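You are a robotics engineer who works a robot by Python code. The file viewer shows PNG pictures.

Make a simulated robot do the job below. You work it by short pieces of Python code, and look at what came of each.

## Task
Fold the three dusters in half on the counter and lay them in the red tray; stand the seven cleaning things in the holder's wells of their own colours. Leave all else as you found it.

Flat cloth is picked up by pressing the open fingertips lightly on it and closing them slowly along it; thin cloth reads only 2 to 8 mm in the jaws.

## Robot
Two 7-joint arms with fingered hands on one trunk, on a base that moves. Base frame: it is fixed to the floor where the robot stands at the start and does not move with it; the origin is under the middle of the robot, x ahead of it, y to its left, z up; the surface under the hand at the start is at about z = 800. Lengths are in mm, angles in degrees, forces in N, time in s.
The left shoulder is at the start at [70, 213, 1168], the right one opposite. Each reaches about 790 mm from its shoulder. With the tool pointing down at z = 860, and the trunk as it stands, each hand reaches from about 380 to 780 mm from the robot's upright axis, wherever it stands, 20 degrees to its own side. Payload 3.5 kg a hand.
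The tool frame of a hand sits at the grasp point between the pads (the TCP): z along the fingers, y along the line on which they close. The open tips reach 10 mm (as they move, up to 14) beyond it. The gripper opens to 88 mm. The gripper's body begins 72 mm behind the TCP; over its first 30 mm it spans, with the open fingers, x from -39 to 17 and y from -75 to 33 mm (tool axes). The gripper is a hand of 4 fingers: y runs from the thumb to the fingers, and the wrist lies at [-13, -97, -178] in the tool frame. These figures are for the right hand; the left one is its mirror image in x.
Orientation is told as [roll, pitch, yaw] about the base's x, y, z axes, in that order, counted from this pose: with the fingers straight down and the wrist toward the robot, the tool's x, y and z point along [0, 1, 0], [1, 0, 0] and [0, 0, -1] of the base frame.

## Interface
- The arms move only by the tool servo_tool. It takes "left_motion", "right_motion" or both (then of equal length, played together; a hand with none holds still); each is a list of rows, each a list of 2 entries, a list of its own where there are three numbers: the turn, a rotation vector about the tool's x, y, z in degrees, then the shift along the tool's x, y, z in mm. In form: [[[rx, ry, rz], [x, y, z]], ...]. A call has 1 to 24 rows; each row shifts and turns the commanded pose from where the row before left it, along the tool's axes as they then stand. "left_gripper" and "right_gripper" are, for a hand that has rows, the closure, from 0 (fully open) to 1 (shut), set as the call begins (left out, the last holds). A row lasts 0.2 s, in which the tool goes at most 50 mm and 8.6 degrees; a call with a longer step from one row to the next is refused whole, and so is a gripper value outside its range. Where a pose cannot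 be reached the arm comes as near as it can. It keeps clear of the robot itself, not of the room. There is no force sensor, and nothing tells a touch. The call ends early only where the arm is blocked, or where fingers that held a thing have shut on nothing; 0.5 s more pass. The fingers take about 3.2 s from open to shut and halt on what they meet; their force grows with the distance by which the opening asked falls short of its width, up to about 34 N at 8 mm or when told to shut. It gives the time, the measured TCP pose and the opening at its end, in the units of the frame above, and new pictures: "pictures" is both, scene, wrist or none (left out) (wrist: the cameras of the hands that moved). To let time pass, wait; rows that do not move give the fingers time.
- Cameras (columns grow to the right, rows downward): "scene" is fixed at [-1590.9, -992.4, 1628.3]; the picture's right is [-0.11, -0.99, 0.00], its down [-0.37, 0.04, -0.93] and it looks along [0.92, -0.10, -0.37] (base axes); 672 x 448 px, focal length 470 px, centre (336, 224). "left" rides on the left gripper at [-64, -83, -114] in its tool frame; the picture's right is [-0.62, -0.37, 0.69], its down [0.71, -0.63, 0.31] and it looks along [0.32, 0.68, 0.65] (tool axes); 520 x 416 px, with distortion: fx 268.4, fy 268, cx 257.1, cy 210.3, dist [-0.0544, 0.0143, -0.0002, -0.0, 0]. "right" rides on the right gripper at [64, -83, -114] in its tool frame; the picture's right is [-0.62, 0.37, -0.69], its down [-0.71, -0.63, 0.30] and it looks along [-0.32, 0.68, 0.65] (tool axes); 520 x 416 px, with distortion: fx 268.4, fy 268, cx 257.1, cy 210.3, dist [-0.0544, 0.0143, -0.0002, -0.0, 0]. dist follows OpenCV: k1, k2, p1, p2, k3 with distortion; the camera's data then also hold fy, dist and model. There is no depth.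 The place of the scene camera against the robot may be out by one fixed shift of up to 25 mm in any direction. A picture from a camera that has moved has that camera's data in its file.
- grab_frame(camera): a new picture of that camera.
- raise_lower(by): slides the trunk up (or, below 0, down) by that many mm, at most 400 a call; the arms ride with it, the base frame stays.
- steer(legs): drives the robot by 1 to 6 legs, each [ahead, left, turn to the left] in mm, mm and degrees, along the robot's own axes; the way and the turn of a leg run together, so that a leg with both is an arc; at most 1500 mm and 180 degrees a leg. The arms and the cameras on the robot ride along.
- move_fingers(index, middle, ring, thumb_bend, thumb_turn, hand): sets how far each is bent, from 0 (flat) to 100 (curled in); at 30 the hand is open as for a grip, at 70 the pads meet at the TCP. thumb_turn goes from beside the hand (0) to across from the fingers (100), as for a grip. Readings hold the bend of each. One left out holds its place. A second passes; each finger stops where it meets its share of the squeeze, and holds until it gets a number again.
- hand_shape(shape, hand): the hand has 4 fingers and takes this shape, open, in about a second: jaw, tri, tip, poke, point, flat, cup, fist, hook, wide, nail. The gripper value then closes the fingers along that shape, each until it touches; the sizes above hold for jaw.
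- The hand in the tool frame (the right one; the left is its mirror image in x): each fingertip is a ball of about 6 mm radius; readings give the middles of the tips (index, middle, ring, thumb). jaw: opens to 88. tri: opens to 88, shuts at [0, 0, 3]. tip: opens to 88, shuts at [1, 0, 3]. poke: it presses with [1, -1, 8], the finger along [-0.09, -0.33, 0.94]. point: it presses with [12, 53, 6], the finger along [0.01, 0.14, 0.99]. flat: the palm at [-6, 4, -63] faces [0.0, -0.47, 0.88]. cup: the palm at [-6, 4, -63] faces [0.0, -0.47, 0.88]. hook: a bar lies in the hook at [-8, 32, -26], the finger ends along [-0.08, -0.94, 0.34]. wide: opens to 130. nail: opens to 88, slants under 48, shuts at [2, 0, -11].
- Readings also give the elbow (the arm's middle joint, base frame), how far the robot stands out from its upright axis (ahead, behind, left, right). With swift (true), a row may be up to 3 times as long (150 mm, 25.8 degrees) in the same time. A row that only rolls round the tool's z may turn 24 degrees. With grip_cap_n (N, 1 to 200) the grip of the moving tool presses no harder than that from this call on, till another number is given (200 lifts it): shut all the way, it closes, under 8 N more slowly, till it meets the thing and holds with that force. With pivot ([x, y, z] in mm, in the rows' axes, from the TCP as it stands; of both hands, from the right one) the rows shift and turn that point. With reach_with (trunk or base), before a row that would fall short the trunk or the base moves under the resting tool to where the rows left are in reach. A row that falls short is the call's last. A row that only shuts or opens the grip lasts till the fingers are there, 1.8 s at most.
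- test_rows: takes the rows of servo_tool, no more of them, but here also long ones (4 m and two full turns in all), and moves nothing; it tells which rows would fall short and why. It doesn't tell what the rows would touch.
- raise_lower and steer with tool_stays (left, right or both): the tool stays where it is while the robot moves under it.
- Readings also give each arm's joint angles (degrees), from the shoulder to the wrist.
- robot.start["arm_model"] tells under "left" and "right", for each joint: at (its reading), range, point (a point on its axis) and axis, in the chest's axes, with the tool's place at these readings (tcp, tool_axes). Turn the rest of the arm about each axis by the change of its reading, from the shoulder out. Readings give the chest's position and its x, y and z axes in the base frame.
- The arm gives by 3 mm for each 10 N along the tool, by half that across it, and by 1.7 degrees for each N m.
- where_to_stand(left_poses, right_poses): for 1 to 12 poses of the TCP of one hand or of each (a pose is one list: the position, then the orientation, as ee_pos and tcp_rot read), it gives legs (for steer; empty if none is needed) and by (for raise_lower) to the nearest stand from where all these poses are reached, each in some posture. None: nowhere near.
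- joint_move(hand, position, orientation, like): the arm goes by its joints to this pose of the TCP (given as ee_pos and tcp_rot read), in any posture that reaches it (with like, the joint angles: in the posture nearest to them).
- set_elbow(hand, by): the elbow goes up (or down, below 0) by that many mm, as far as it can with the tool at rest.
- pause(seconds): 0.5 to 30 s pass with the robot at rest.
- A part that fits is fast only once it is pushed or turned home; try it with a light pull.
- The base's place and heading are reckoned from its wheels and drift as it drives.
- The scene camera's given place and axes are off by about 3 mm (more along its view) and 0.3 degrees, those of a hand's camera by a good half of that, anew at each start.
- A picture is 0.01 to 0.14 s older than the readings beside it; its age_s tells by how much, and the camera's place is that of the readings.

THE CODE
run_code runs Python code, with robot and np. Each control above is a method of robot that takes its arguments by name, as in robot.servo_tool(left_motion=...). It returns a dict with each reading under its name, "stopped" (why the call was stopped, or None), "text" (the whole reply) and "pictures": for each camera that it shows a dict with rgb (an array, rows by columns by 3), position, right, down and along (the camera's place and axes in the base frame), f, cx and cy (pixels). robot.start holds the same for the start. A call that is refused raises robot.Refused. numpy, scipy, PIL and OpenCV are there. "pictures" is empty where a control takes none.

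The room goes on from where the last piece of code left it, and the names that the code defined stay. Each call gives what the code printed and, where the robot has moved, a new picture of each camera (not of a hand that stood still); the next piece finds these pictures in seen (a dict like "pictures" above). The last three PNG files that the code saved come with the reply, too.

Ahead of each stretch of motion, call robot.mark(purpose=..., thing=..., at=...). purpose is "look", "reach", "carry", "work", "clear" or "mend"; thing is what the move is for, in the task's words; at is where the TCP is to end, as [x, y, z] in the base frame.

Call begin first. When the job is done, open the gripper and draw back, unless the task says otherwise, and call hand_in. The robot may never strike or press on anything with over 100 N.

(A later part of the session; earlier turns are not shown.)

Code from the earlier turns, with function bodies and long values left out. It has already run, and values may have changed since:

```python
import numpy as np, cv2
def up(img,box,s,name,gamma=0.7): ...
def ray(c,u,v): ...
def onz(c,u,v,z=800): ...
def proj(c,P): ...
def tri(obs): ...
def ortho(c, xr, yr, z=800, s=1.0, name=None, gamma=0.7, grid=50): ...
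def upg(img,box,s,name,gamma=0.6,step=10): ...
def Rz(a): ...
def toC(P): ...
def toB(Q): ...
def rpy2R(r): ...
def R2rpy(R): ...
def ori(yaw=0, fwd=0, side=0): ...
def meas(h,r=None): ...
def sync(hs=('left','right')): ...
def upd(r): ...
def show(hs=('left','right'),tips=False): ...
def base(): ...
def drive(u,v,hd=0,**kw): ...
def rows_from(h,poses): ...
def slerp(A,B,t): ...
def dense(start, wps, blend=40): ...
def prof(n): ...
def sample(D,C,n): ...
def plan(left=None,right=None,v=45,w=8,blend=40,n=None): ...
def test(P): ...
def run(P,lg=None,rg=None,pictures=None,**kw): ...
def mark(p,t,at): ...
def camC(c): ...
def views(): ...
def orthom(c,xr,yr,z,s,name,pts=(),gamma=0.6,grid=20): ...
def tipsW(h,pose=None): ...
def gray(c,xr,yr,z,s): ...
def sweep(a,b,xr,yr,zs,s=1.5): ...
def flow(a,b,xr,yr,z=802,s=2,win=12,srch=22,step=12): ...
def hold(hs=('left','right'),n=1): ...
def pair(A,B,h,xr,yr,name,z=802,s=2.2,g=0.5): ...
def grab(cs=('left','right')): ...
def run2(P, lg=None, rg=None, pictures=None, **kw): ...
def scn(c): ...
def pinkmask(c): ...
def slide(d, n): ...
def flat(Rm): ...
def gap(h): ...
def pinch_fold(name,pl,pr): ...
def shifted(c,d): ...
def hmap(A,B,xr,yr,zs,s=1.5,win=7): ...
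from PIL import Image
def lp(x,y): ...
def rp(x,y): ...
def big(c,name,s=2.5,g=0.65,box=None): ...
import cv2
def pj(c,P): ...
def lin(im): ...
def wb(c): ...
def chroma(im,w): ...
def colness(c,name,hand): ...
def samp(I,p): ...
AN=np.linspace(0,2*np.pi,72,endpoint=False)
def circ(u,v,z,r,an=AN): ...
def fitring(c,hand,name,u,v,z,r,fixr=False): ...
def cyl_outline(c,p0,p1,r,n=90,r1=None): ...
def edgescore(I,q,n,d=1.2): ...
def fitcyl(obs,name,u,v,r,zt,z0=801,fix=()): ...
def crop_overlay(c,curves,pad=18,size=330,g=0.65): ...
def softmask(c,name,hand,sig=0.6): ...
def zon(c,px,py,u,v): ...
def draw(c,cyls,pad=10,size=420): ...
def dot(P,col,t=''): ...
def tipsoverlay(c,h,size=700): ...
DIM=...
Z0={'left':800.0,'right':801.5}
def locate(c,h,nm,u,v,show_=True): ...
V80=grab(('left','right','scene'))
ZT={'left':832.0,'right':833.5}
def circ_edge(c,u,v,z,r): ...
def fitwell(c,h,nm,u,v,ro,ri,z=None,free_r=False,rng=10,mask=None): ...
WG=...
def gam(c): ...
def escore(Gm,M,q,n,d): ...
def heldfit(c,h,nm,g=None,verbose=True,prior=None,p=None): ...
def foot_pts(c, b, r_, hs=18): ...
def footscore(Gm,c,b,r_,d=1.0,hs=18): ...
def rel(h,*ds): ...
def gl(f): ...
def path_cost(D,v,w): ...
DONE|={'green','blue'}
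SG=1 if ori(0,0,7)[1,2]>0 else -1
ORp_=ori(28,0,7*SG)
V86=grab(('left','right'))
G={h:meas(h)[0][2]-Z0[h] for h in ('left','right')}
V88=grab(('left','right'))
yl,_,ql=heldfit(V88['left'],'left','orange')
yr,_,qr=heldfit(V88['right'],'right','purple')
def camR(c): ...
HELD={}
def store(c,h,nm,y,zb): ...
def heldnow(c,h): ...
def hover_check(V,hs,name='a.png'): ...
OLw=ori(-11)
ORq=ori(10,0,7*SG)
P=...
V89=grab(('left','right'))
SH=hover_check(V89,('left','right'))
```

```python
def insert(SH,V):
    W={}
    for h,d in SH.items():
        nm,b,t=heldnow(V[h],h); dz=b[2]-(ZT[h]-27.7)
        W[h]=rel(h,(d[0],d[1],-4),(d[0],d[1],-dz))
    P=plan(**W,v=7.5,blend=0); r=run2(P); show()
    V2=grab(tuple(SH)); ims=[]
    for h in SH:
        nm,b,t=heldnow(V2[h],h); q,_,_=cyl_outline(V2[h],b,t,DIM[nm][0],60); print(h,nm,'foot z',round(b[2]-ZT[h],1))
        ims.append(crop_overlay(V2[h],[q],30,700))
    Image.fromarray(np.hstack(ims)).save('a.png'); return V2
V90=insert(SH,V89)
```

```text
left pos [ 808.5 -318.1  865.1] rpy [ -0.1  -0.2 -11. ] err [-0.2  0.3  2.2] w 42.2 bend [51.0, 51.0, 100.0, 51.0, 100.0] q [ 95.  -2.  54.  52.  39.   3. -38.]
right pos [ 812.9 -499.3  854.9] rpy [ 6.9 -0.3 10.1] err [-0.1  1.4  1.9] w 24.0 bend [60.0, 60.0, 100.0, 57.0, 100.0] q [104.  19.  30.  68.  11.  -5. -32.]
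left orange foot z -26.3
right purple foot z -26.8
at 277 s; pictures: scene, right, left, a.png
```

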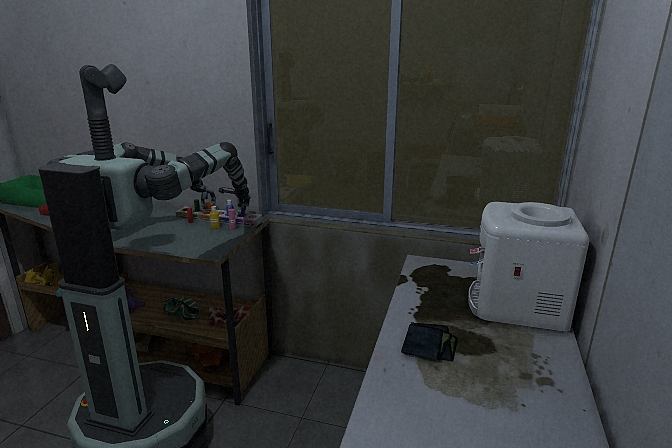

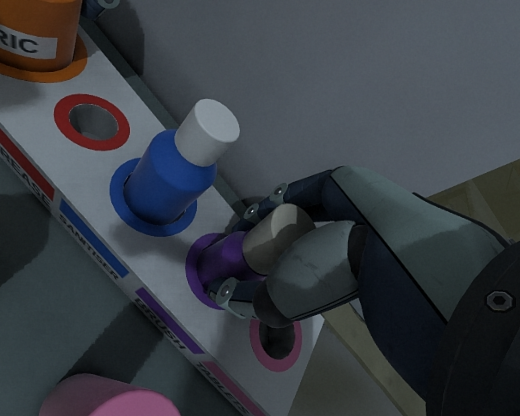

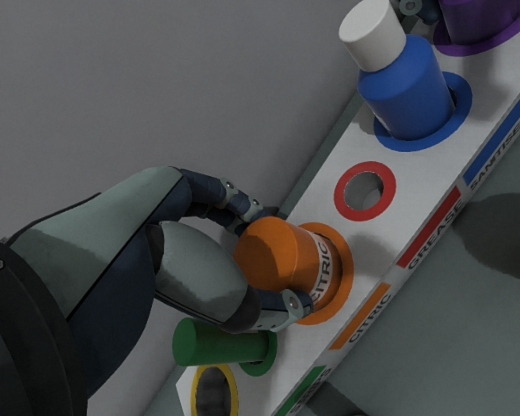

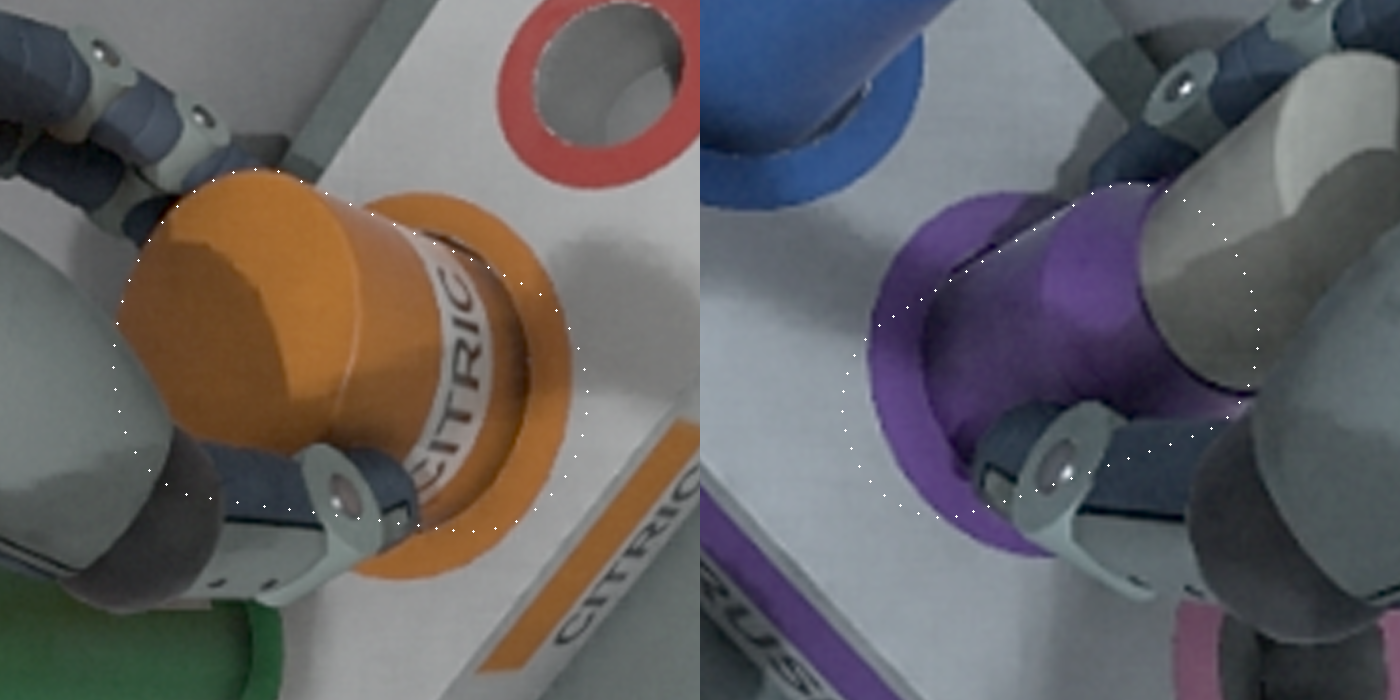

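```python
pr,_=locate(V80['left'],'left','red',733,-263); pk,_=locate(V80['right'],'right','pink',722,-503); py,_=locate(V80['right'],'right','yellow',714,-415)
mark('clear','orange jar and purple brush',(810,-409,925))
r=run2(slide({'left':(0,0,1.5),'right':(0,0,1.2)},2),lg=0.30,rg=0.44); show(tips=True)
P=plan(left=rel('left',(0,0,45)),right=rel('right',(0,0,66)),v=26)
r=run2(P,pictures='wrist'); V91={h:camC(c) for h,c in r['pictures'].items()}
DONE|={'orange','purple'}
mark('reach','red and pink tubes',(732,-265,864))
ORk=ori(7)
P=plan(left=[((790,-305,922),OLw),((pr[0]-1,pr[1]-2,912),OLw),((pr[0]-1,pr[1]-2,895),OLw)],right=[((795,-501,932),ori(9,0,5*SG)),((pk[0],pk[1]-2,930),ORk),((pk[0],pk[1]-2,916),ORk)],v=32,blend=14)
r=run2(P,lg=0.52,rg=0.45); show(tips=True)
V92=grab(('left','right'))
pr,im1=locate(V92['left'],'left','red',*pr); pk,im2=locate(V92['right'],'right','pink',*pk)
Image.fromarray(np.hstack([im1,im2])).save('a.png')
Image.fromarray(np.hstack([V91['left']['rgb'],V91['right']['rgb']])).resize((1560,624),Image.LANCZOS).point(lambda x:255*(x/255)**0.65).save('b.png')
```

```text
locate red [ 732.3 -261.9] 16.7
locate pink [ 720.9 -495.1] 20.0
locate yellow [ 713.3 -409.2] 17.9
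left pos [ 808.  -318.2  865.2] rpy [ -0.1  -0.2 -11. ] err [-0.7  0.2  0.8] w 61.4 bend [42.0, 42.0, 95.0, 42.0, 99.0] q [ 95.  -2.  54.  52.  39.   4. -38.]
   tips [[-6.6, 37.5, 3.8], [7.2, 37.4, 3.6], [20.9, -6.1, -47.2], [-0.6, -38.8, 1.8]]
right pos [ 813.1 -499.7  855.4] rpy [ 6.9 -0.2 10.1] err [0.1 1.  1.2] w 48.6 bend [48.0, 48.0, 95.0, 48.0, 100.0] q [104.  19.  30.  68.  11.  -5. -32.]
   tips [[8.2, 30.7, 2.8], [-7.0, 31.4, 3.4], [-21.1, -6.1, -47.6], [0.2, -31.0, 3.3]]
left pos [ 731.5 -263.4  895.5] rpy [ -0.1  -0.2 -11. ] err [0.2 0.5 0.5] w 41.8 bend [51.0, 51.0, 95.0, 51.0, 100.0] q [106.  17.  58.  89.  44.  18. -30.]
   tips [[-7.4, 26.3, 2.5], [6.6, 26.7, 2.6], [21.4, -6.5, -45.8], [0.3, -26.9, 3.0]]
right pos [ 721.8 -495.9  916.5] rpy [0.1 0.  7.1] err [0.9 1.2 0.5] w 48.6 bend [48.0, 48.0, 95.0, 48.0, 100.0] q [124.  24.  30. 102.  25.  12. -24.]
   tips [[8.2, 30.7, 2.8], [-7.0, 31.4, 3.4], [-21.1, -6.1, -47.6], [0.2, -31.0, 3.3]]
locate red [ 731.4 -262.3] 20.2
locate pink [ 720.6 -496.6] 21.4
at 282 s; pictures: scene, right, left, a.png, b.png
```

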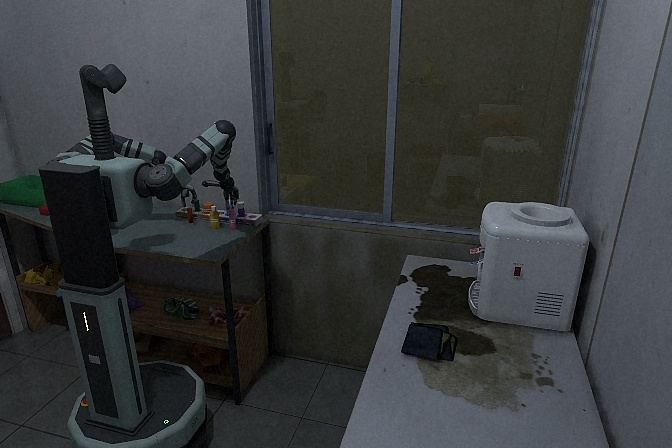

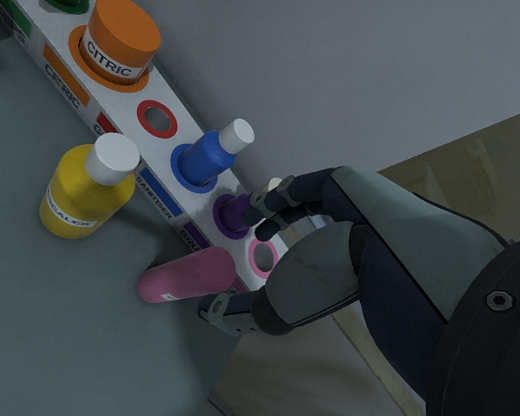

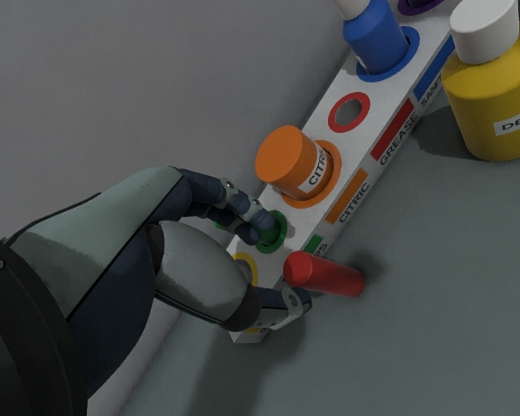

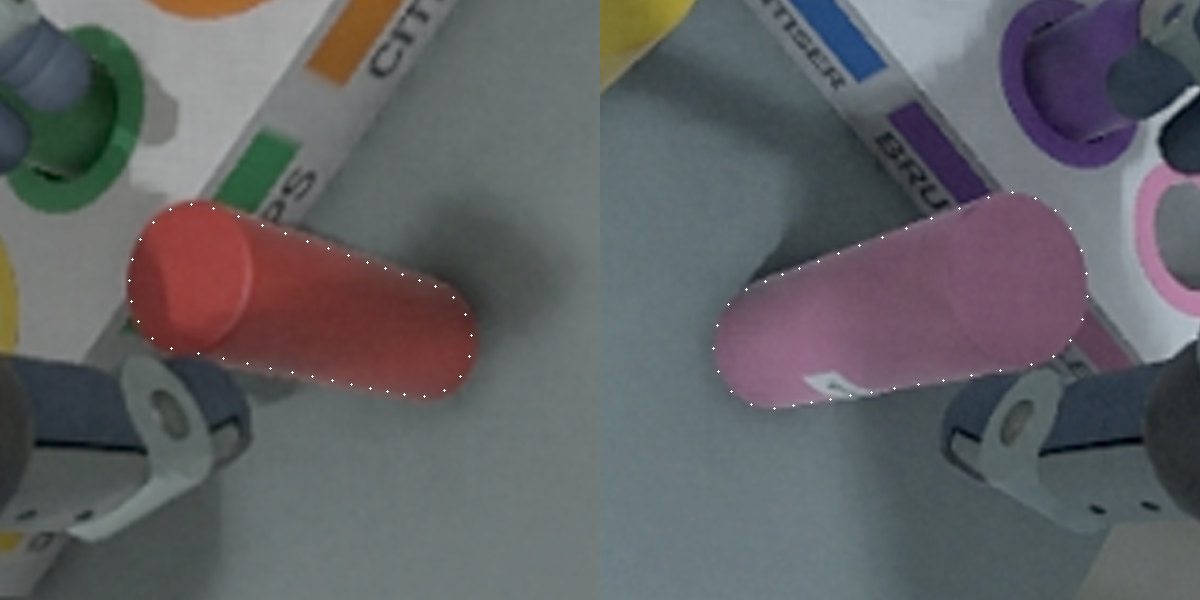

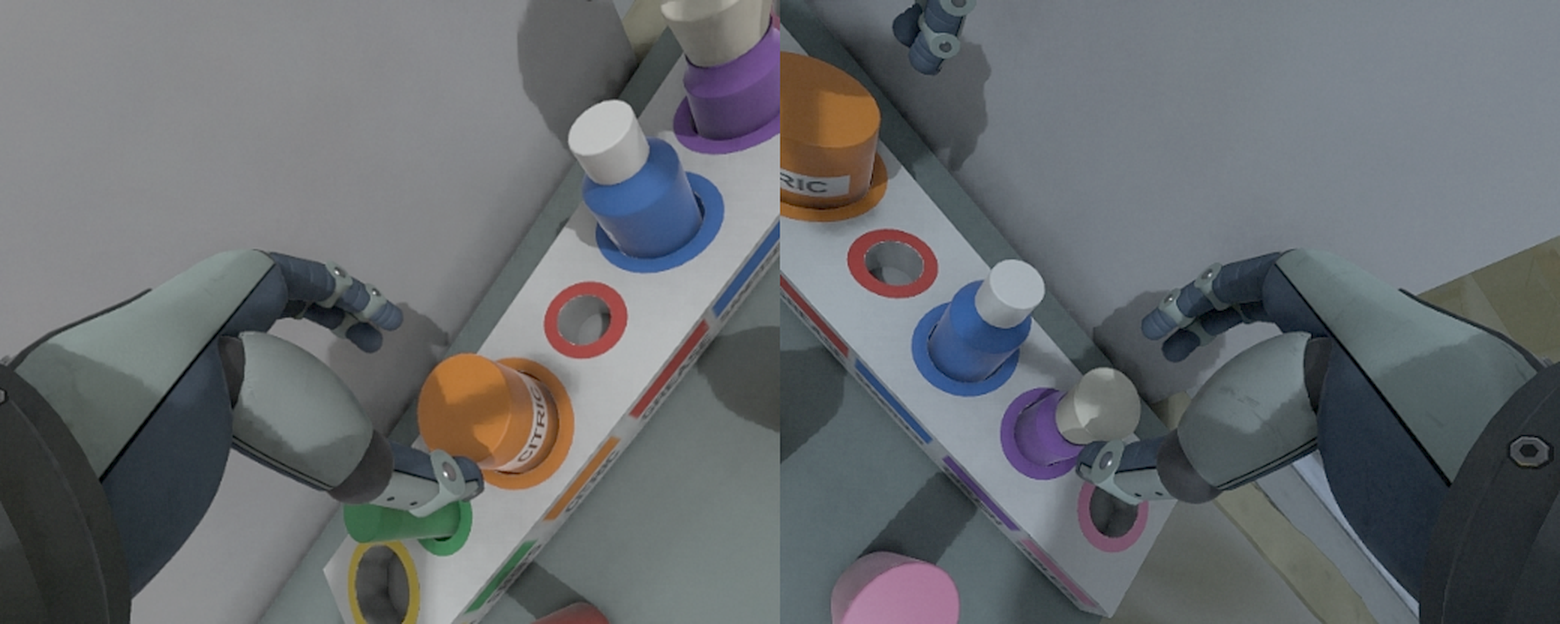

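```python
P=plan(left=[((730.0,-264.6,885),OLw),((730.0,-264.6,864),OLw)],right=[((720.5,-498.2,906),ORk),((720.5,-498.2,884.5),ORk)],v=14,blend=5)
r=run2(P,pictures='wrist'); show()
V93={h:camC(c) for h,c in r['pictures'].items()}; P93={h:meas(h)[0].copy() for h in V93}
pr,im1=locate(V93['left'],'left','red',*pr); pk,im2=locate(V93['right'],'right','pink',*pk)
dL=pr-np.array([1,1.9])-P93['left'][:2]; dR=pk-np.array([-0.8,0.6])-P93['right'][:2]
print(dL,dR); assert np.abs(dL).max()<3.5 and np.abs(dR).max()<3.5
r=run2(slide({'left':(*dL,0),'right':(*dR,0)},1),lg=1.0,rg=1.0,grip_cap_n=12)
r=run2(hold(('left','right'),2)); show(tips=True)
G={h:meas(h)[0][2]-Z0[h] for h in ('left','right')}; print(G)
mark('carry','red and pink tubes',(809,-382,870))
P=plan(left=rel('left',(-2,0,48)),right=rel('right',(0,0,40)),v=17)
r=run2(P); show(tips=True)
V94=grab(('left','right'))
yl,zl,ql=heldfit(V94['left'],'left','red'); yr,zr,qr=heldfit(V94['right'],'right','pink')
print('standing refs'); _=heldfit(V93['left'],'left','red',p=P93['left']); _=heldfit(V93['right'],'right','pink',p=P93['right'])
Image.fromarray(np.hstack([crop_overlay(V94['left'],[ql],20,750),crop_overlay(V94['right'],[qr],20,750)])).save('a.png')
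```

```text
left pos [ 730.2 -264.6  863.6] rpy [ -0.1  -0.2 -11. ] err [ 0.2  0.  -0.4] w 41.8 bend [51.0, 51.0, 95.0, 51.0, 100.0] q [102.  16.  55.  88.  40.  20. -31.]
right pos [ 721.1 -496.6  884.5] rpy [0.1 0.  7. ] err [0.6 1.6 0. ] w 48.6 bend [48.0, 48.0, 95.0, 48.0, 100.0] q [120.  23.  29. 100.  23.  15. -25.]
locate red [ 731.1 -262.2] 19.0
locate pink [ 720.3 -496.6] 20.3
[-0.1  0.5] [-0.  -0.6]
left pos [ 730.1 -264.2  864. ] rpy [ -0.1  -0.2 -11. ] err [ 0.2 -0.1  0. ] w 15.6 bend [64.0, 63.0, 100.0, 62.0, 100.0] q [102.  16.  55.  88.  40.  20. -31.]
   tips [[-8.1, 12.9, 3.1], [7.8, 14.6, 2.9], [21.1, -6.4, -53.1], [-0.3, -15.4, 2.9]]
right pos [ 721.6 -497.9  884.8] rpy [0.1 0.  7. ] err [1.1 0.9 0.3] w 21.0 bend [61.0, 61.0, 100.0, 59.0, 100.0] q [120.  23.  29. 100.  23.  15. -25.]
   tips [[8.1, 16.4, 3.0], [-7.6, 16.3, 3.9], [-21.3, -5.3, -53.3], [0.1, -19.2, 2.8]]
{'left': np.float64(64.0), 'right': np.float64(83.29999999999995)}
left pos [ 727.5 -263.4  912.9] rpy [ -0.2  -0.2 -11.1] err [-0.4  0.7  0.9] w 15.6 bend [64.0, 63.0, 100.0, 62.0, 100.0] q [108.  17.  58.  91.  45.  16. -28.]
   tips [[-8.1, 12.9, 3.1], [7.8, 14.6, 2.9], [20.9, -3.0, -54.7], [-0.3, -15.4, 2.9]]
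right pos [ 720.9 -497.8  924.6] rpy [0.2 0.  7. ] err [0.4 0.9 0.1] w 21.0 bend [61.0, 61.0, 100.0, 59.0, 100.0] q [126.  24.  29. 102.  25.  11. -24.]
   tips [[8.1, 16.4, 3.0], [-7.6, 16.3, 3.9], [-21.1, -3.5, -54.8], [0.1, -19.2, 2.8]]
left red bottom [ 728.  -261.4] z 848.9 off TCP [0.6 2. ] tilt(top toward u,v) [2.7 0.1] 5.14
right pink bottom [ 720.1 -497.2] z 841.3 off TCP [-0.8  0.6] tilt(top toward u,v) [0.3 0.3] 5.44
standing refs
left red bottom [ 729.4 -262.1] z 799.6 off TCP [-0.8  2.5] tilt(top toward u,v) [2.4 0.5] 5.42
right pink bottom [ 720.4 -496.4] z 801.2 off TCP [-0.8  0.3] tilt(top toward u,v) [-0.1 -0.3] 6.07
at 287 s; pictures: scene, right, left, a.png
```

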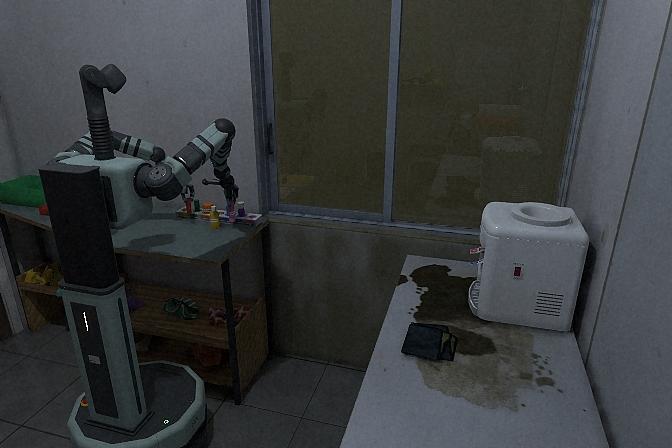

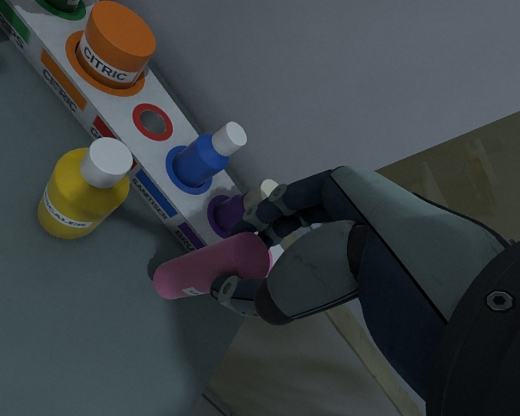

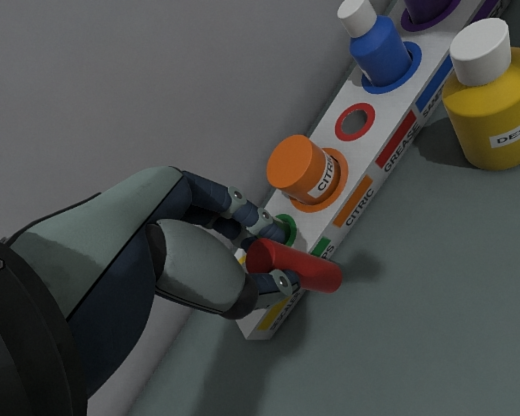

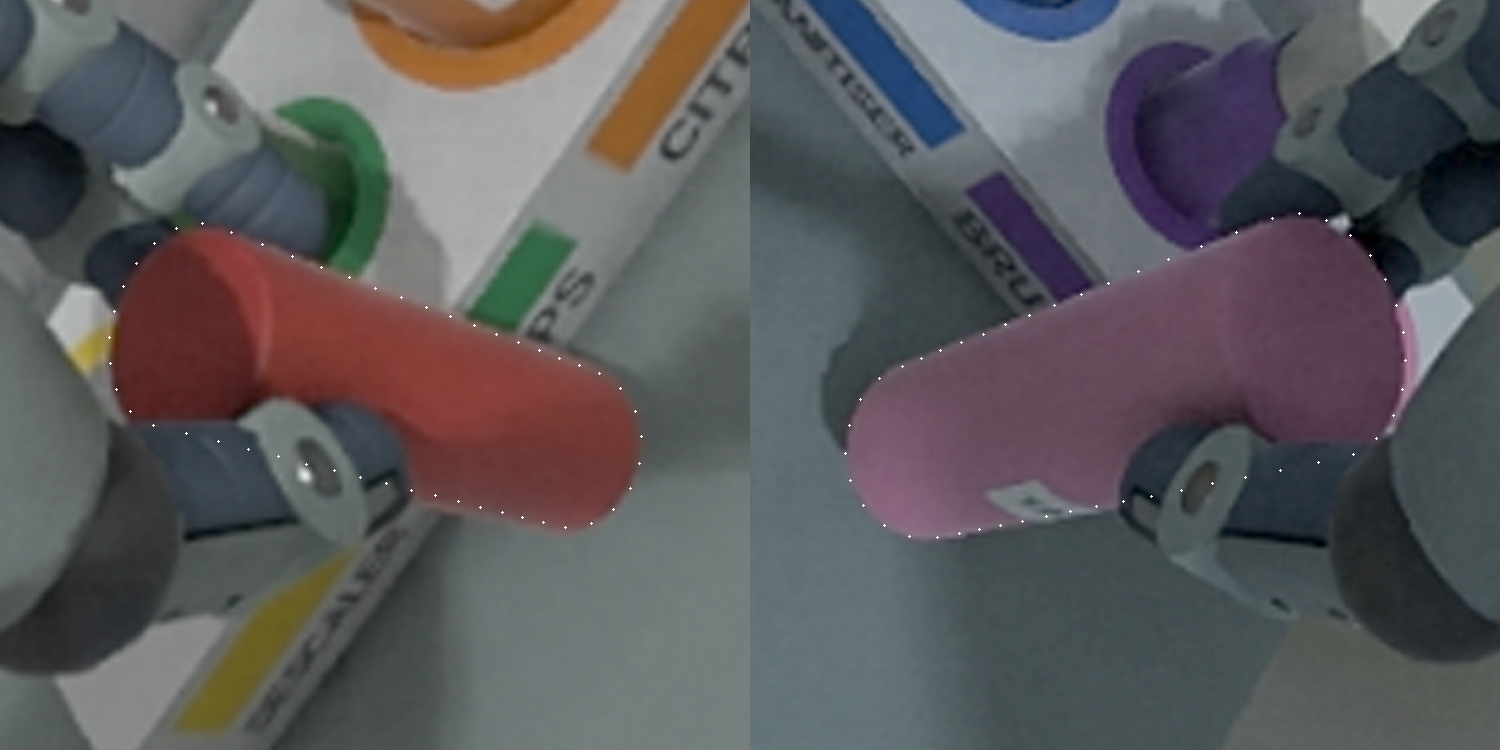

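```python
yl2=yl+np.array([0.7,-0.4,-1.5,-0.4])
store(V94['left'],'left','red',yl2,zl); store(V94['right'],'right','pink',yr,zr)
OLr=ori(-17); ORk2=ori(7)
tl=np.array([810.0,-379.8])-np.array([1.4,1.5]); tr=np.array([814.0,-556.0])-np.array([-0.8,0.6])-np.array([0.5,1.0])
P=plan(left=[((732,-272,952),ori(-12)),((tl[0],tl[1],958),OLr),((tl[0],tl[1],832+12+G['left']),OLr)],
       right=[((728,-515,950),ORk),((770,-555,955),ORk2),((tr[0],tr[1],952),ORk2),((tr[0],tr[1],833.5+12+G['right']),ORk2)],v=30,blend=18)
t=test(P)
for a,b in zip(P['left'],P['right']): print(np.round(a[0]),np.round(b[0]))
assert 'every row is in reach' in t['text']
r=run2(P); show()
V95=grab(('left','right'))
SH=hover_check(V95,('left','right'))
```

```text
9 rows: every row is in reach
left fingertips at the last pose, as now bent (base frame): [[606.0, -676.0, 905.0], [617.0, -664.0, 905.0], [611.0, -642.0, 963.0], [589.0, -652.0, 905.0]]
right fingertips at the last pose, as now bent (base frame): [[557.0, -822.0, 926.0], [553.0, -838.0, 926.0], [530.0, -845.0, 984.0], [521.0, -821.0, 926.0]]
[ 729. -267.  925.] [ 723. -504.  932.]
[ 735. -277.  949.] [ 729. -515.  947.]
[ 751. -299.  953.] [ 742. -528.  952.]
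[ 767. -321.  955.] [ 756. -542.  953.]
[ 783. -344.  956.] [ 772. -552.  954.]
[ 798. -367.  957.] [ 791. -556.  954.]
[ 809. -381.  941.] [ 810. -557.  951.]
[ 809. -381.  919.] [ 814. -558.  937.]
[ 809. -381.  908.] [ 814. -558.  929.]
left pos [ 807.5 -380.9  908.2] rpy [ -0.2   0.  -16.9] err [-1.1  0.4  0.2] w 16.6 bend [64.0, 63.0, 100.0, 61.0, 100.0] q [ 98. -12.  54.  42.  41.  -6. -40.]
right pos [ 814.3 -556.7  929.8] rpy [ 0.  -0.1  7.1] err [0.  0.9 1. ] w 21.0 bend [61.0, 61.0, 100.0, 59.0, 100.0] q [117.  22.  26.  74.  19.  -7. -33.]
left red foot [ 808.8 -379.4  844.3] above 12.3 tilt [ 1.3 -0.1] well [ 809.6 -378.9] 26.8 -> shift [0.8 0.5]
right pink foot [ 813.5 -556.3  846.3] above 12.8 tilt [0.2 0.5] well [ 813.8 -555.5] 23.4 -> shift [0.3 0.8]
at 290 s; pictures: scene, right, left, a.png
```

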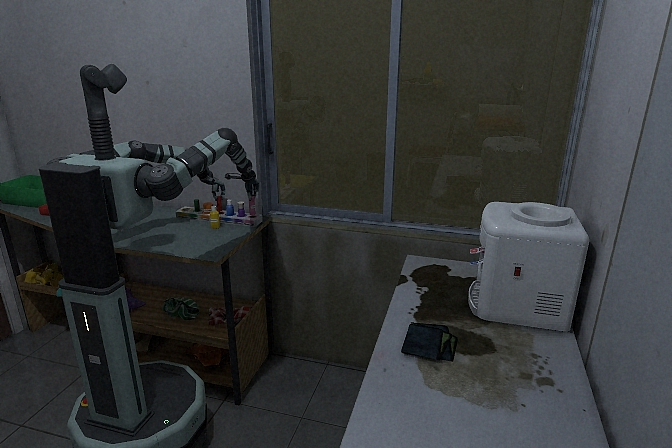

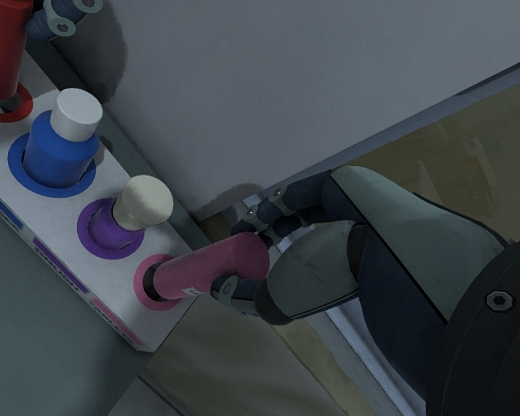

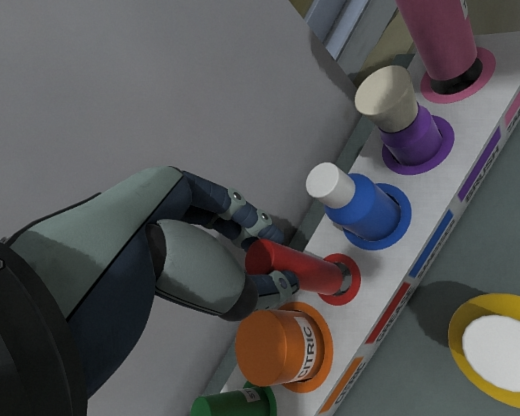

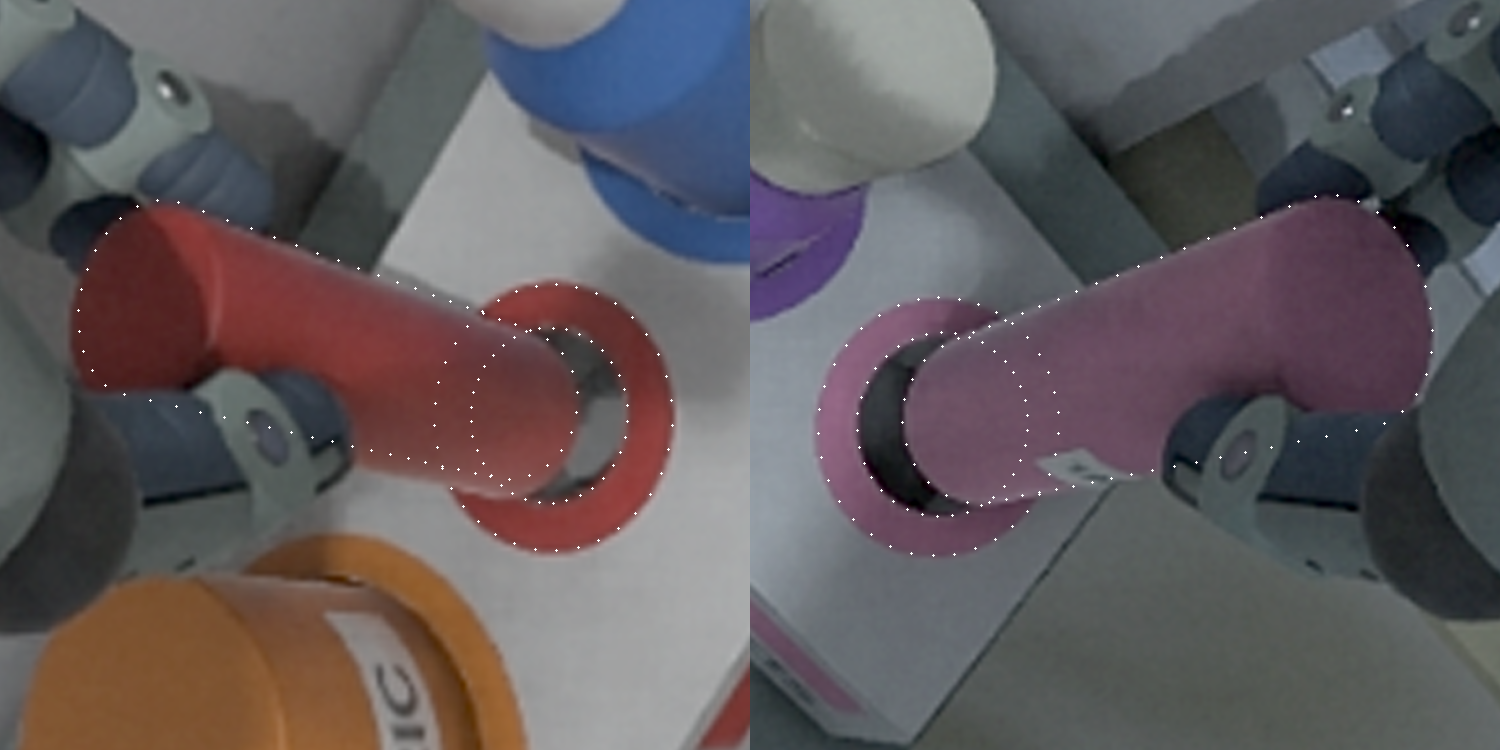

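```python
SH['left']=np.array([1.3,0.1])
def insert(SH,V):
    W={}
    for h,d in SH.items():
        nm,b,t=heldnow(V[h],h); dz=b[2]-(ZT[h]-26.9)
        W[h]=rel(h,(d[0],d[1],-4),(d[0],d[1],-dz))
    P=plan(**W,v=7.5,blend=0); r=run2(P); show()
    V2=grab(tuple(SH)); ims=[]
    for h in SH:
        nm,b,t=heldnow(V2[h],h); q,_,_=cyl_outline(V2[h],b,t,DIM[nm][0],60); print(h,nm,'foot z',round(b[2]-ZT[h],1))
        ims.append(crop_overlay(V2[h],[q],30,700))
    Image.fromarray(np.hstack(ims)).save('a.png'); return V2
V96=insert(SH,V95)
```

```text
left pos [ 809.9 -381.1  869.6] rpy [ -0.2   0.  -16.8] err [-0.   0.1  0.8] w 16.6 bend [64.0, 63.0, 100.0, 61.0, 100.0] q [ 92. -14.  51.  36.  38.  -6. -41.]
right pos [ 815.1 -555.9  890.6] rpy [0.  0.  7.1] err [0.5 0.9 1.5] w 21.0 bend [61.0, 61.0, 100.0, 59.0, 100.0] q [111.  21.  26.  71.  16.  -5. -33.]
left red foot z -26.2
right pink foot z -26.3
at 291 s; pictures: scene, right, left, a.png
```

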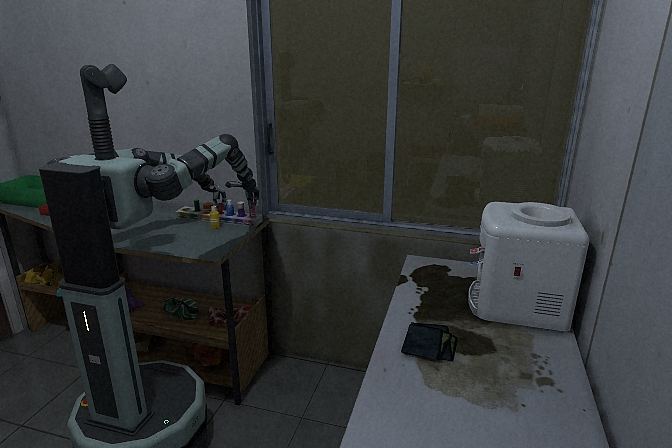

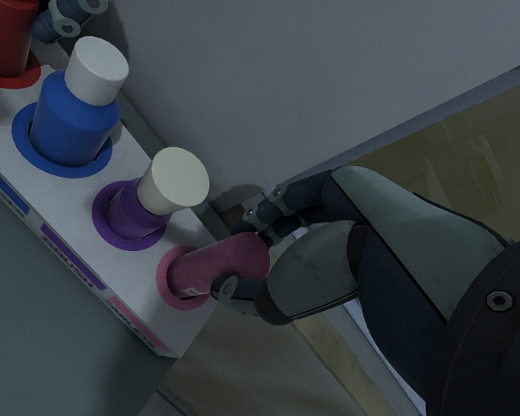

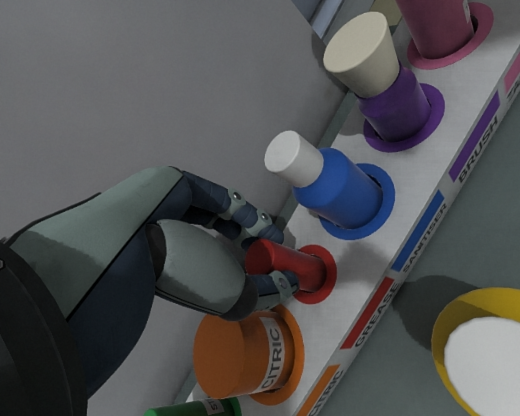

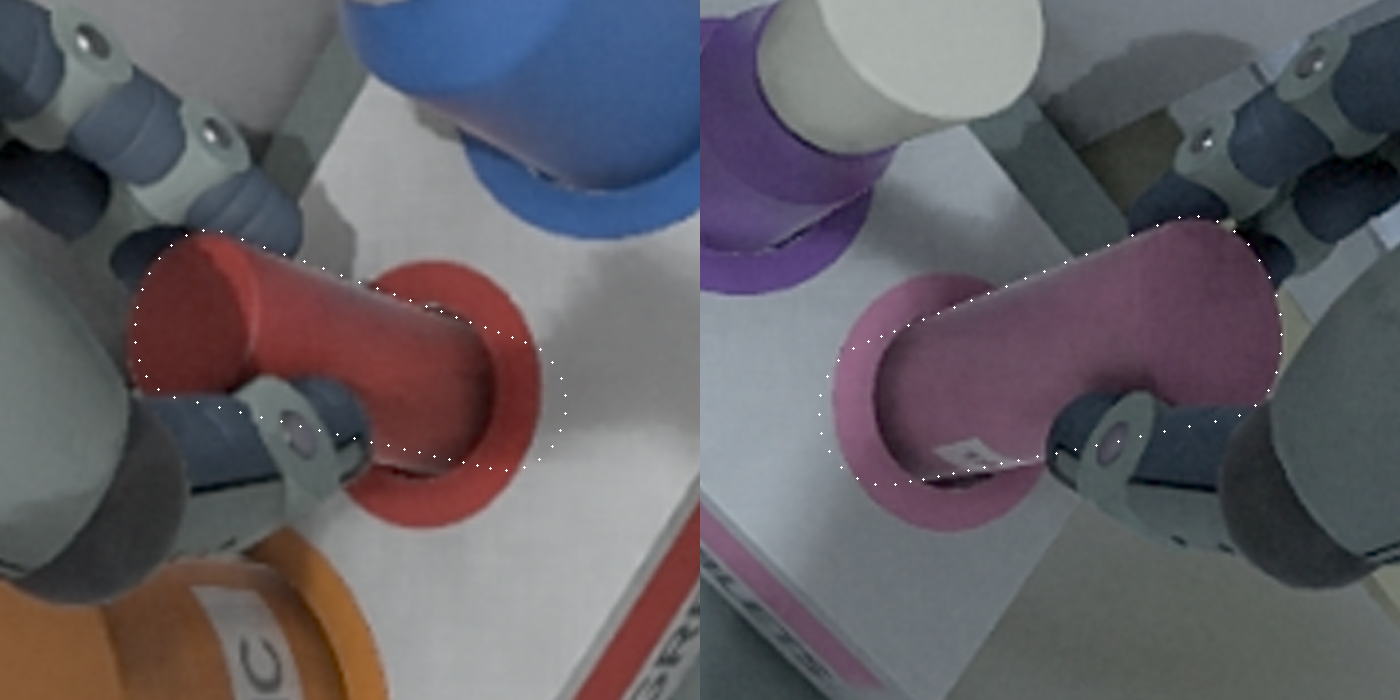

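```python
py,_=locate(V94['left'],'left','yellow',711,-410)
mark('clear','red and pink tubes',(810,-381,930))
r=run2(slide({'left':(0,0,0.6),'right':(0,0,0.8)},2),lg=0.55,rg=0.48); show()
P=plan(left=rel('left',(0,0,55)),right=rel('right',(0,0,45)),v=28)
r=run2(P,pictures='wrist'); V97={h:camC(c) for h,c in r['pictures'].items()}
DONE|={'red','pink'}
mark('reach','yellow cleaning bottle',(710,-412,861))
OLy=ori(-20)
P=plan(left=[((790,-386,935),OLr),((py[0]-1,py[1]-2,936),OLy),((py[0]-1,py[1]-2,922),OLy)],right=[((790,-562,960),ORk2),((640,-600,1000),ori(3))],v=40,blend=14)
t=test(P)
r=run2(P,lg=0.31,rg=0.0); show(tips=True)
V98=grab(('left','right'))
py,im1=locate(V98['left'],'left','yellow',*py)
Image.fromarray(im1).save('a.png')
```

```text
locate yellow [ 711.2 -408.5] 10.4
left pos [ 809.5 -380.8  869.6] rpy [ -0.2   0.  -16.8] err [-0.4  0.4  0.2] w 39.4 bend [52.0, 52.0, 95.0, 52.0, 100.0] q [ 92. -14.  51.  36.  38.  -6. -41.]
right pos [ 814.5 -555.6  890.3] rpy [0.  0.  7.1] err [-0.1  1.2  0.4] w 45.6 bend [50.0, 49.0, 95.0, 49.0, 100.0] q [111.  21.  26.  71.  16.  -5. -33.]
7 rows: every row is in reach
left fingertips at the last pose, as now bent (base frame): [[513.0, -673.0, 919.0], [523.0, -661.0, 919.0], [509.0, -631.0, 968.0], [479.0, -632.0, 920.0]]
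right fingertips at the last pose, as now bent (base frame): [[391.0, -800.0, 997.0], [387.0, -814.0, 997.0], [349.0, -816.0, 1047.0], [334.0, -788.0, 997.0]]
left pos [ 709.5 -409.5  922.1] rpy [  0.   -0.2 -19.9] err [-0.7  1.   0.1] w 59.6 bend [42.0, 43.0, 95.0, 43.0, 99.0] q [106.  -4.  63.  77.  48.  11. -27.]
   tips [[-6.5, 36.6, 3.4], [8.3, 35.4, 2.5], [21.0, -6.2, -46.1], [0.8, -37.2, 2.0]]
right pos [ 640.  -598.9 1000.3] rpy [-0.   0.2  3.2] err [-0.   1.1  0.3] w 82.0 bend [30.0, 30.0, 95.0, 36.0, 97.0] q [153.  43.  17. 122.  32.   8. -30.]
   tips [[7.1, 50.3, 1.9], [-7.9, 49.8, 3.3], [-21.1, -5.3, -47.6], [-0.1, -50.0, 1.0]]
locate yellow [ 709.8 -408.6] 18.6
at 298 s; pictures: scene, right, left, a.png
```

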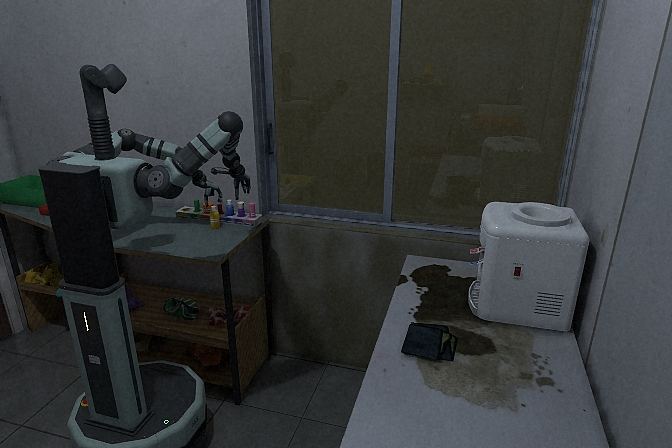

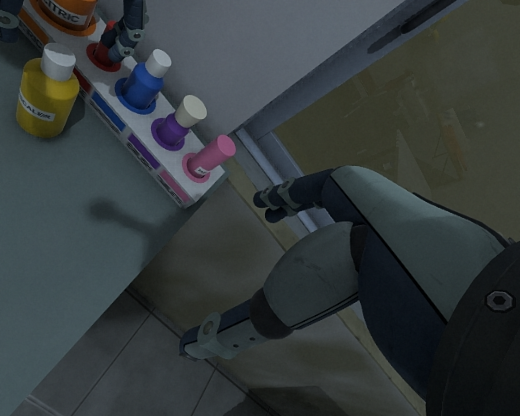

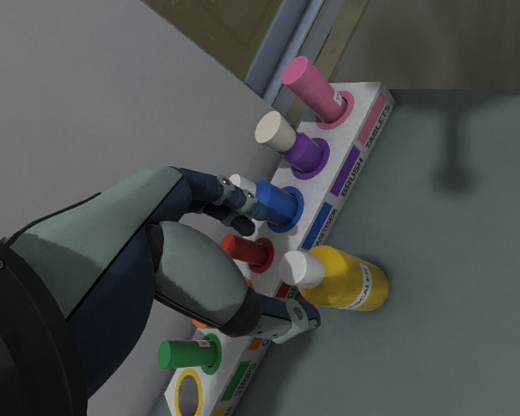

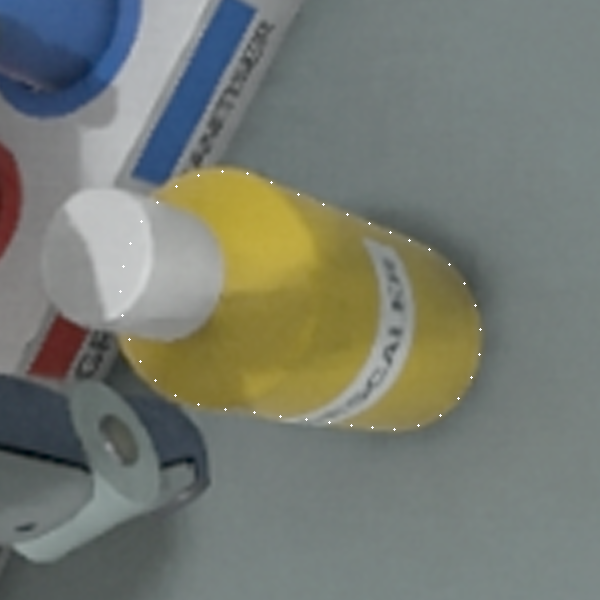

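```python
P=plan(left=[((709.2,-411,908),OLy),((709.2,-411,861),OLy)],v=18,blend=5)
r=run2(P,pictures='wrist'); show()
V99={h:camC(c) for h,c in r['pictures'].items()}; P99=meas('left')[0].copy()
py,im1=locate(V99['left'],'left','yellow',*py)
dL=py-np.array([1.2,1.7])-P99[:2]; print(dL); assert np.abs(dL).max()<3.5
r=run2(slide({'left':(*dL,0)},1),lg=1.0,grip_cap_n=12)
r=run2(hold(('left',),2)); show(tips=True)
G['left']=meas('left')[0][2]-Z0['left']; print(G)
mark('carry','yellow cleaning bottle',(806,-194,867))
P=plan(left=rel('left',(0,4,48)),v=17)
r=run2(P); show(tips=True)
V100=grab(('left',))
yl,zl,ql=heldfit(V100['left'],'left','yellow')
print('standing ref'); _=heldfit(V99['left'],'left','yellow',p=P99)
Image.fromarray(crop_overlay(V100['left'],[ql],25,750)).save('a.png')
```

```text
left pos [ 708.6 -410.5  861.3] rpy [  0.   -0.2 -19.9] err [-0.6  0.5  0.3] w 59.6 bend [42.0, 43.0, 95.0, 43.0, 99.0] q [ 98.  -6.  59.  73.  43.  16. -29.]
right pos [ 639.8 -599.  1000.4] rpy [0.  0.1 3.2] err [-0.2  1.   0.4] w 82.0 bend [30.0, 30.0, 95.0, 36.0, 97.0] q [153.  43.  17. 122.  33.   7. -30.]
locate yellow [ 709.9 -408.7] 15.2
[0.1 0.1]
left pos [ 708.8 -410.5  861.3] rpy [  0.   -0.2 -19.9] err [-0.5  0.4  0.3] w 34.0 bend [55.0, 54.0, 100.0, 54.0, 100.0] q [ 98.  -6.  59.  73.  43.  16. -29.]
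   tips [[-6.9, 21.9, 2.9], [8.3, 22.8, 3.4], [21.1, -5.1, -55.7], [-0.4, -25.6, 3.0]]
right pos [ 640.  -598.9 1000.3] rpy [0.  0.1 3.2] err [-0.   1.1  0.3] w 82.0 bend [30.0, 30.0, 95.0, 36.0, 97.0] q [153.  43.  17. 122.  33.   7. -30.]
   tips [[7.1, 50.3, 1.9], [-7.9, 49.8, 3.3], [-21.1, -5.3, -47.6], [-0.1, -50.0, 1.0]]
{'left': np.float64(61.299999999999955), 'right': np.float64(83.29999999999995)}
left pos [ 708.1 -406.4  909.6] rpy [  0.   -0.2 -20. ] err [-1.2  0.6  0.6] w 33.8 bend [56.0, 55.0, 100.0, 55.0, 100.0] q [105.  -4.  62.  77.  47.  13. -27.]
   tips [[-6.9, 21.9, 2.9], [8.3, 22.8, 3.4], [20.8, -4.1, -55.5], [-0.7, -24.8, 2.0]]
right pos [ 639.9 -598.9 1000.4] rpy [0.  0.1 3.2] err [-0.1  1.1  0.4] w 82.0 bend [30.0, 30.0, 95.0, 36.0, 97.0] q [153.  43.  17. 122.  33.   7. -30.]
   tips [[7.1, 50.3, 1.9], [-7.9, 49.8, 3.3], [-21.1, -5.3, -47.6], [-0.1, -50.0, 1.0]]
left yellow bottom [ 709.6 -404.2] z 848.3 off TCP [1.5 2.2] tilt(top toward u,v) [4.1 1.3] 3.89
standing ref
left yellow bottom [ 709.  -408.2] z 800.0 off TCP [0.4 2.3] tilt(top toward u,v) [4.5 0.1] 4.65
at 306 s; pictures: scene, left, a.png
```

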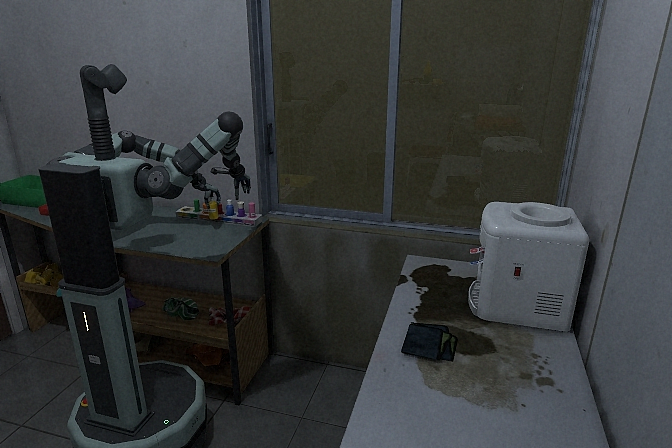

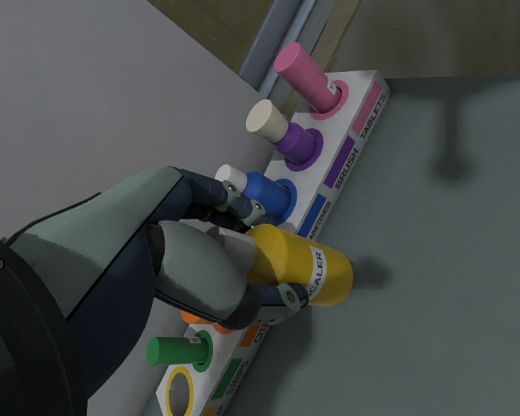

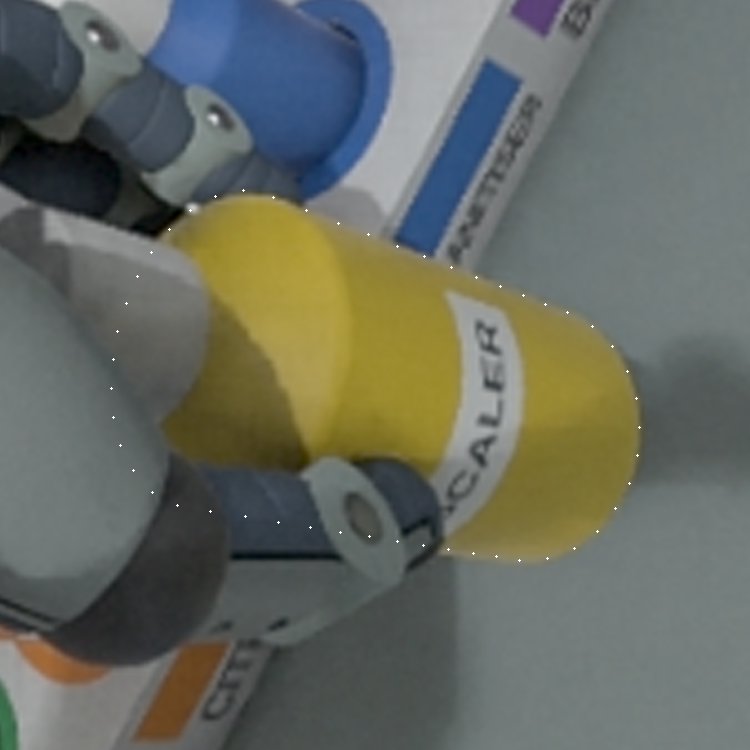

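```python
store(V100['left'],'left','yellow',yl,zl)
OLe=ori(-7)
P=plan(left=[((712,-380,928),ori(-19)),((738,-212,932),ori(-9)),((806.6,-195.0,930),OLe),((806.6,-195.0,832+12+G['left']),OLe)],v=36,blend=22)
t=test(P); assert 'every row is in reach' in t['text']
r=run2(P); show()
V101=grab(('left',))
SH=hover_check(V101,('left',))
```

```text
10 rows: every row is in reach
left fingertips at the last pose, as now bent (base frame): [[686.0, -505.0, 902.0], [694.0, -492.0, 902.0], [677.0, -468.0, 960.0], [649.0, -476.0, 903.0]]
left pos [ 806.5 -193.6  905.5] rpy [-0.1  0.  -7.3] err [-0.1  1.4  0.2] w 33.8 bend [56.0, 54.0, 100.0, 55.0, 100.0] q [103.  18.  55.  70.  39.   5. -41.]
right pos [ 639.9 -598.4 1000.6] rpy [0.  0.1 3.2] err [-0.1  1.6  0.6] w 82.0 bend [30.0, 30.0, 95.0, 36.0, 97.0] q [153.  43.  17. 122.  33.   7. -30.]
left yellow foot [ 807.1 -191.9  844.2] above 12.2 tilt [3.9 2.2] well [ 807.7 -192.4] 26.3 -> shift [ 0.6 -0.5]
at 312 s; pictures: scene, left, a.png
```

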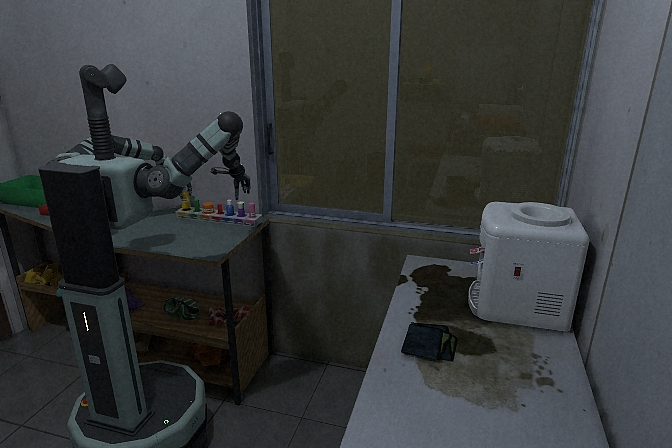

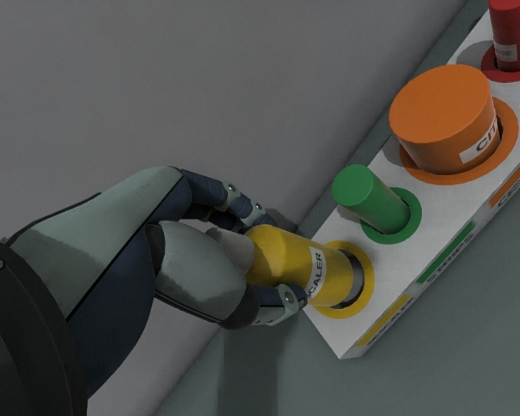

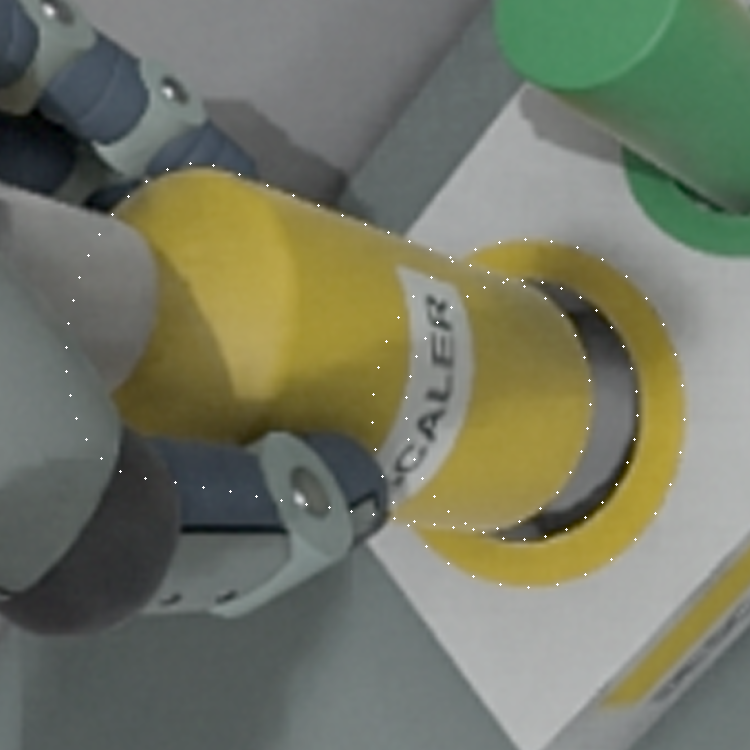

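```python
SH['left']=np.array([1.0,-0.6])
V102=insert(SH,V101)
```

```text
left pos [ 807.4 -194.3  867. ] rpy [ 0.   0.  -7.2] err [-0.2  1.3  0.8] w 33.8 bend [56.0, 54.0, 100.0, 55.0, 100.0] q [ 99.  17.  53.  67.  35.   7. -42.]
right pos [ 640.  -598.6 1000.4] rpy [-0.   0.2  3.2] err [-0.   1.4  0.4] w 82.0 bend [30.0, 30.0, 95.0, 36.0, 97.0] q [153.  43.  17. 122.  33.   7. -30.]
left yellow foot z -26.1
at 316 s; pictures: scene, left, a.png
```

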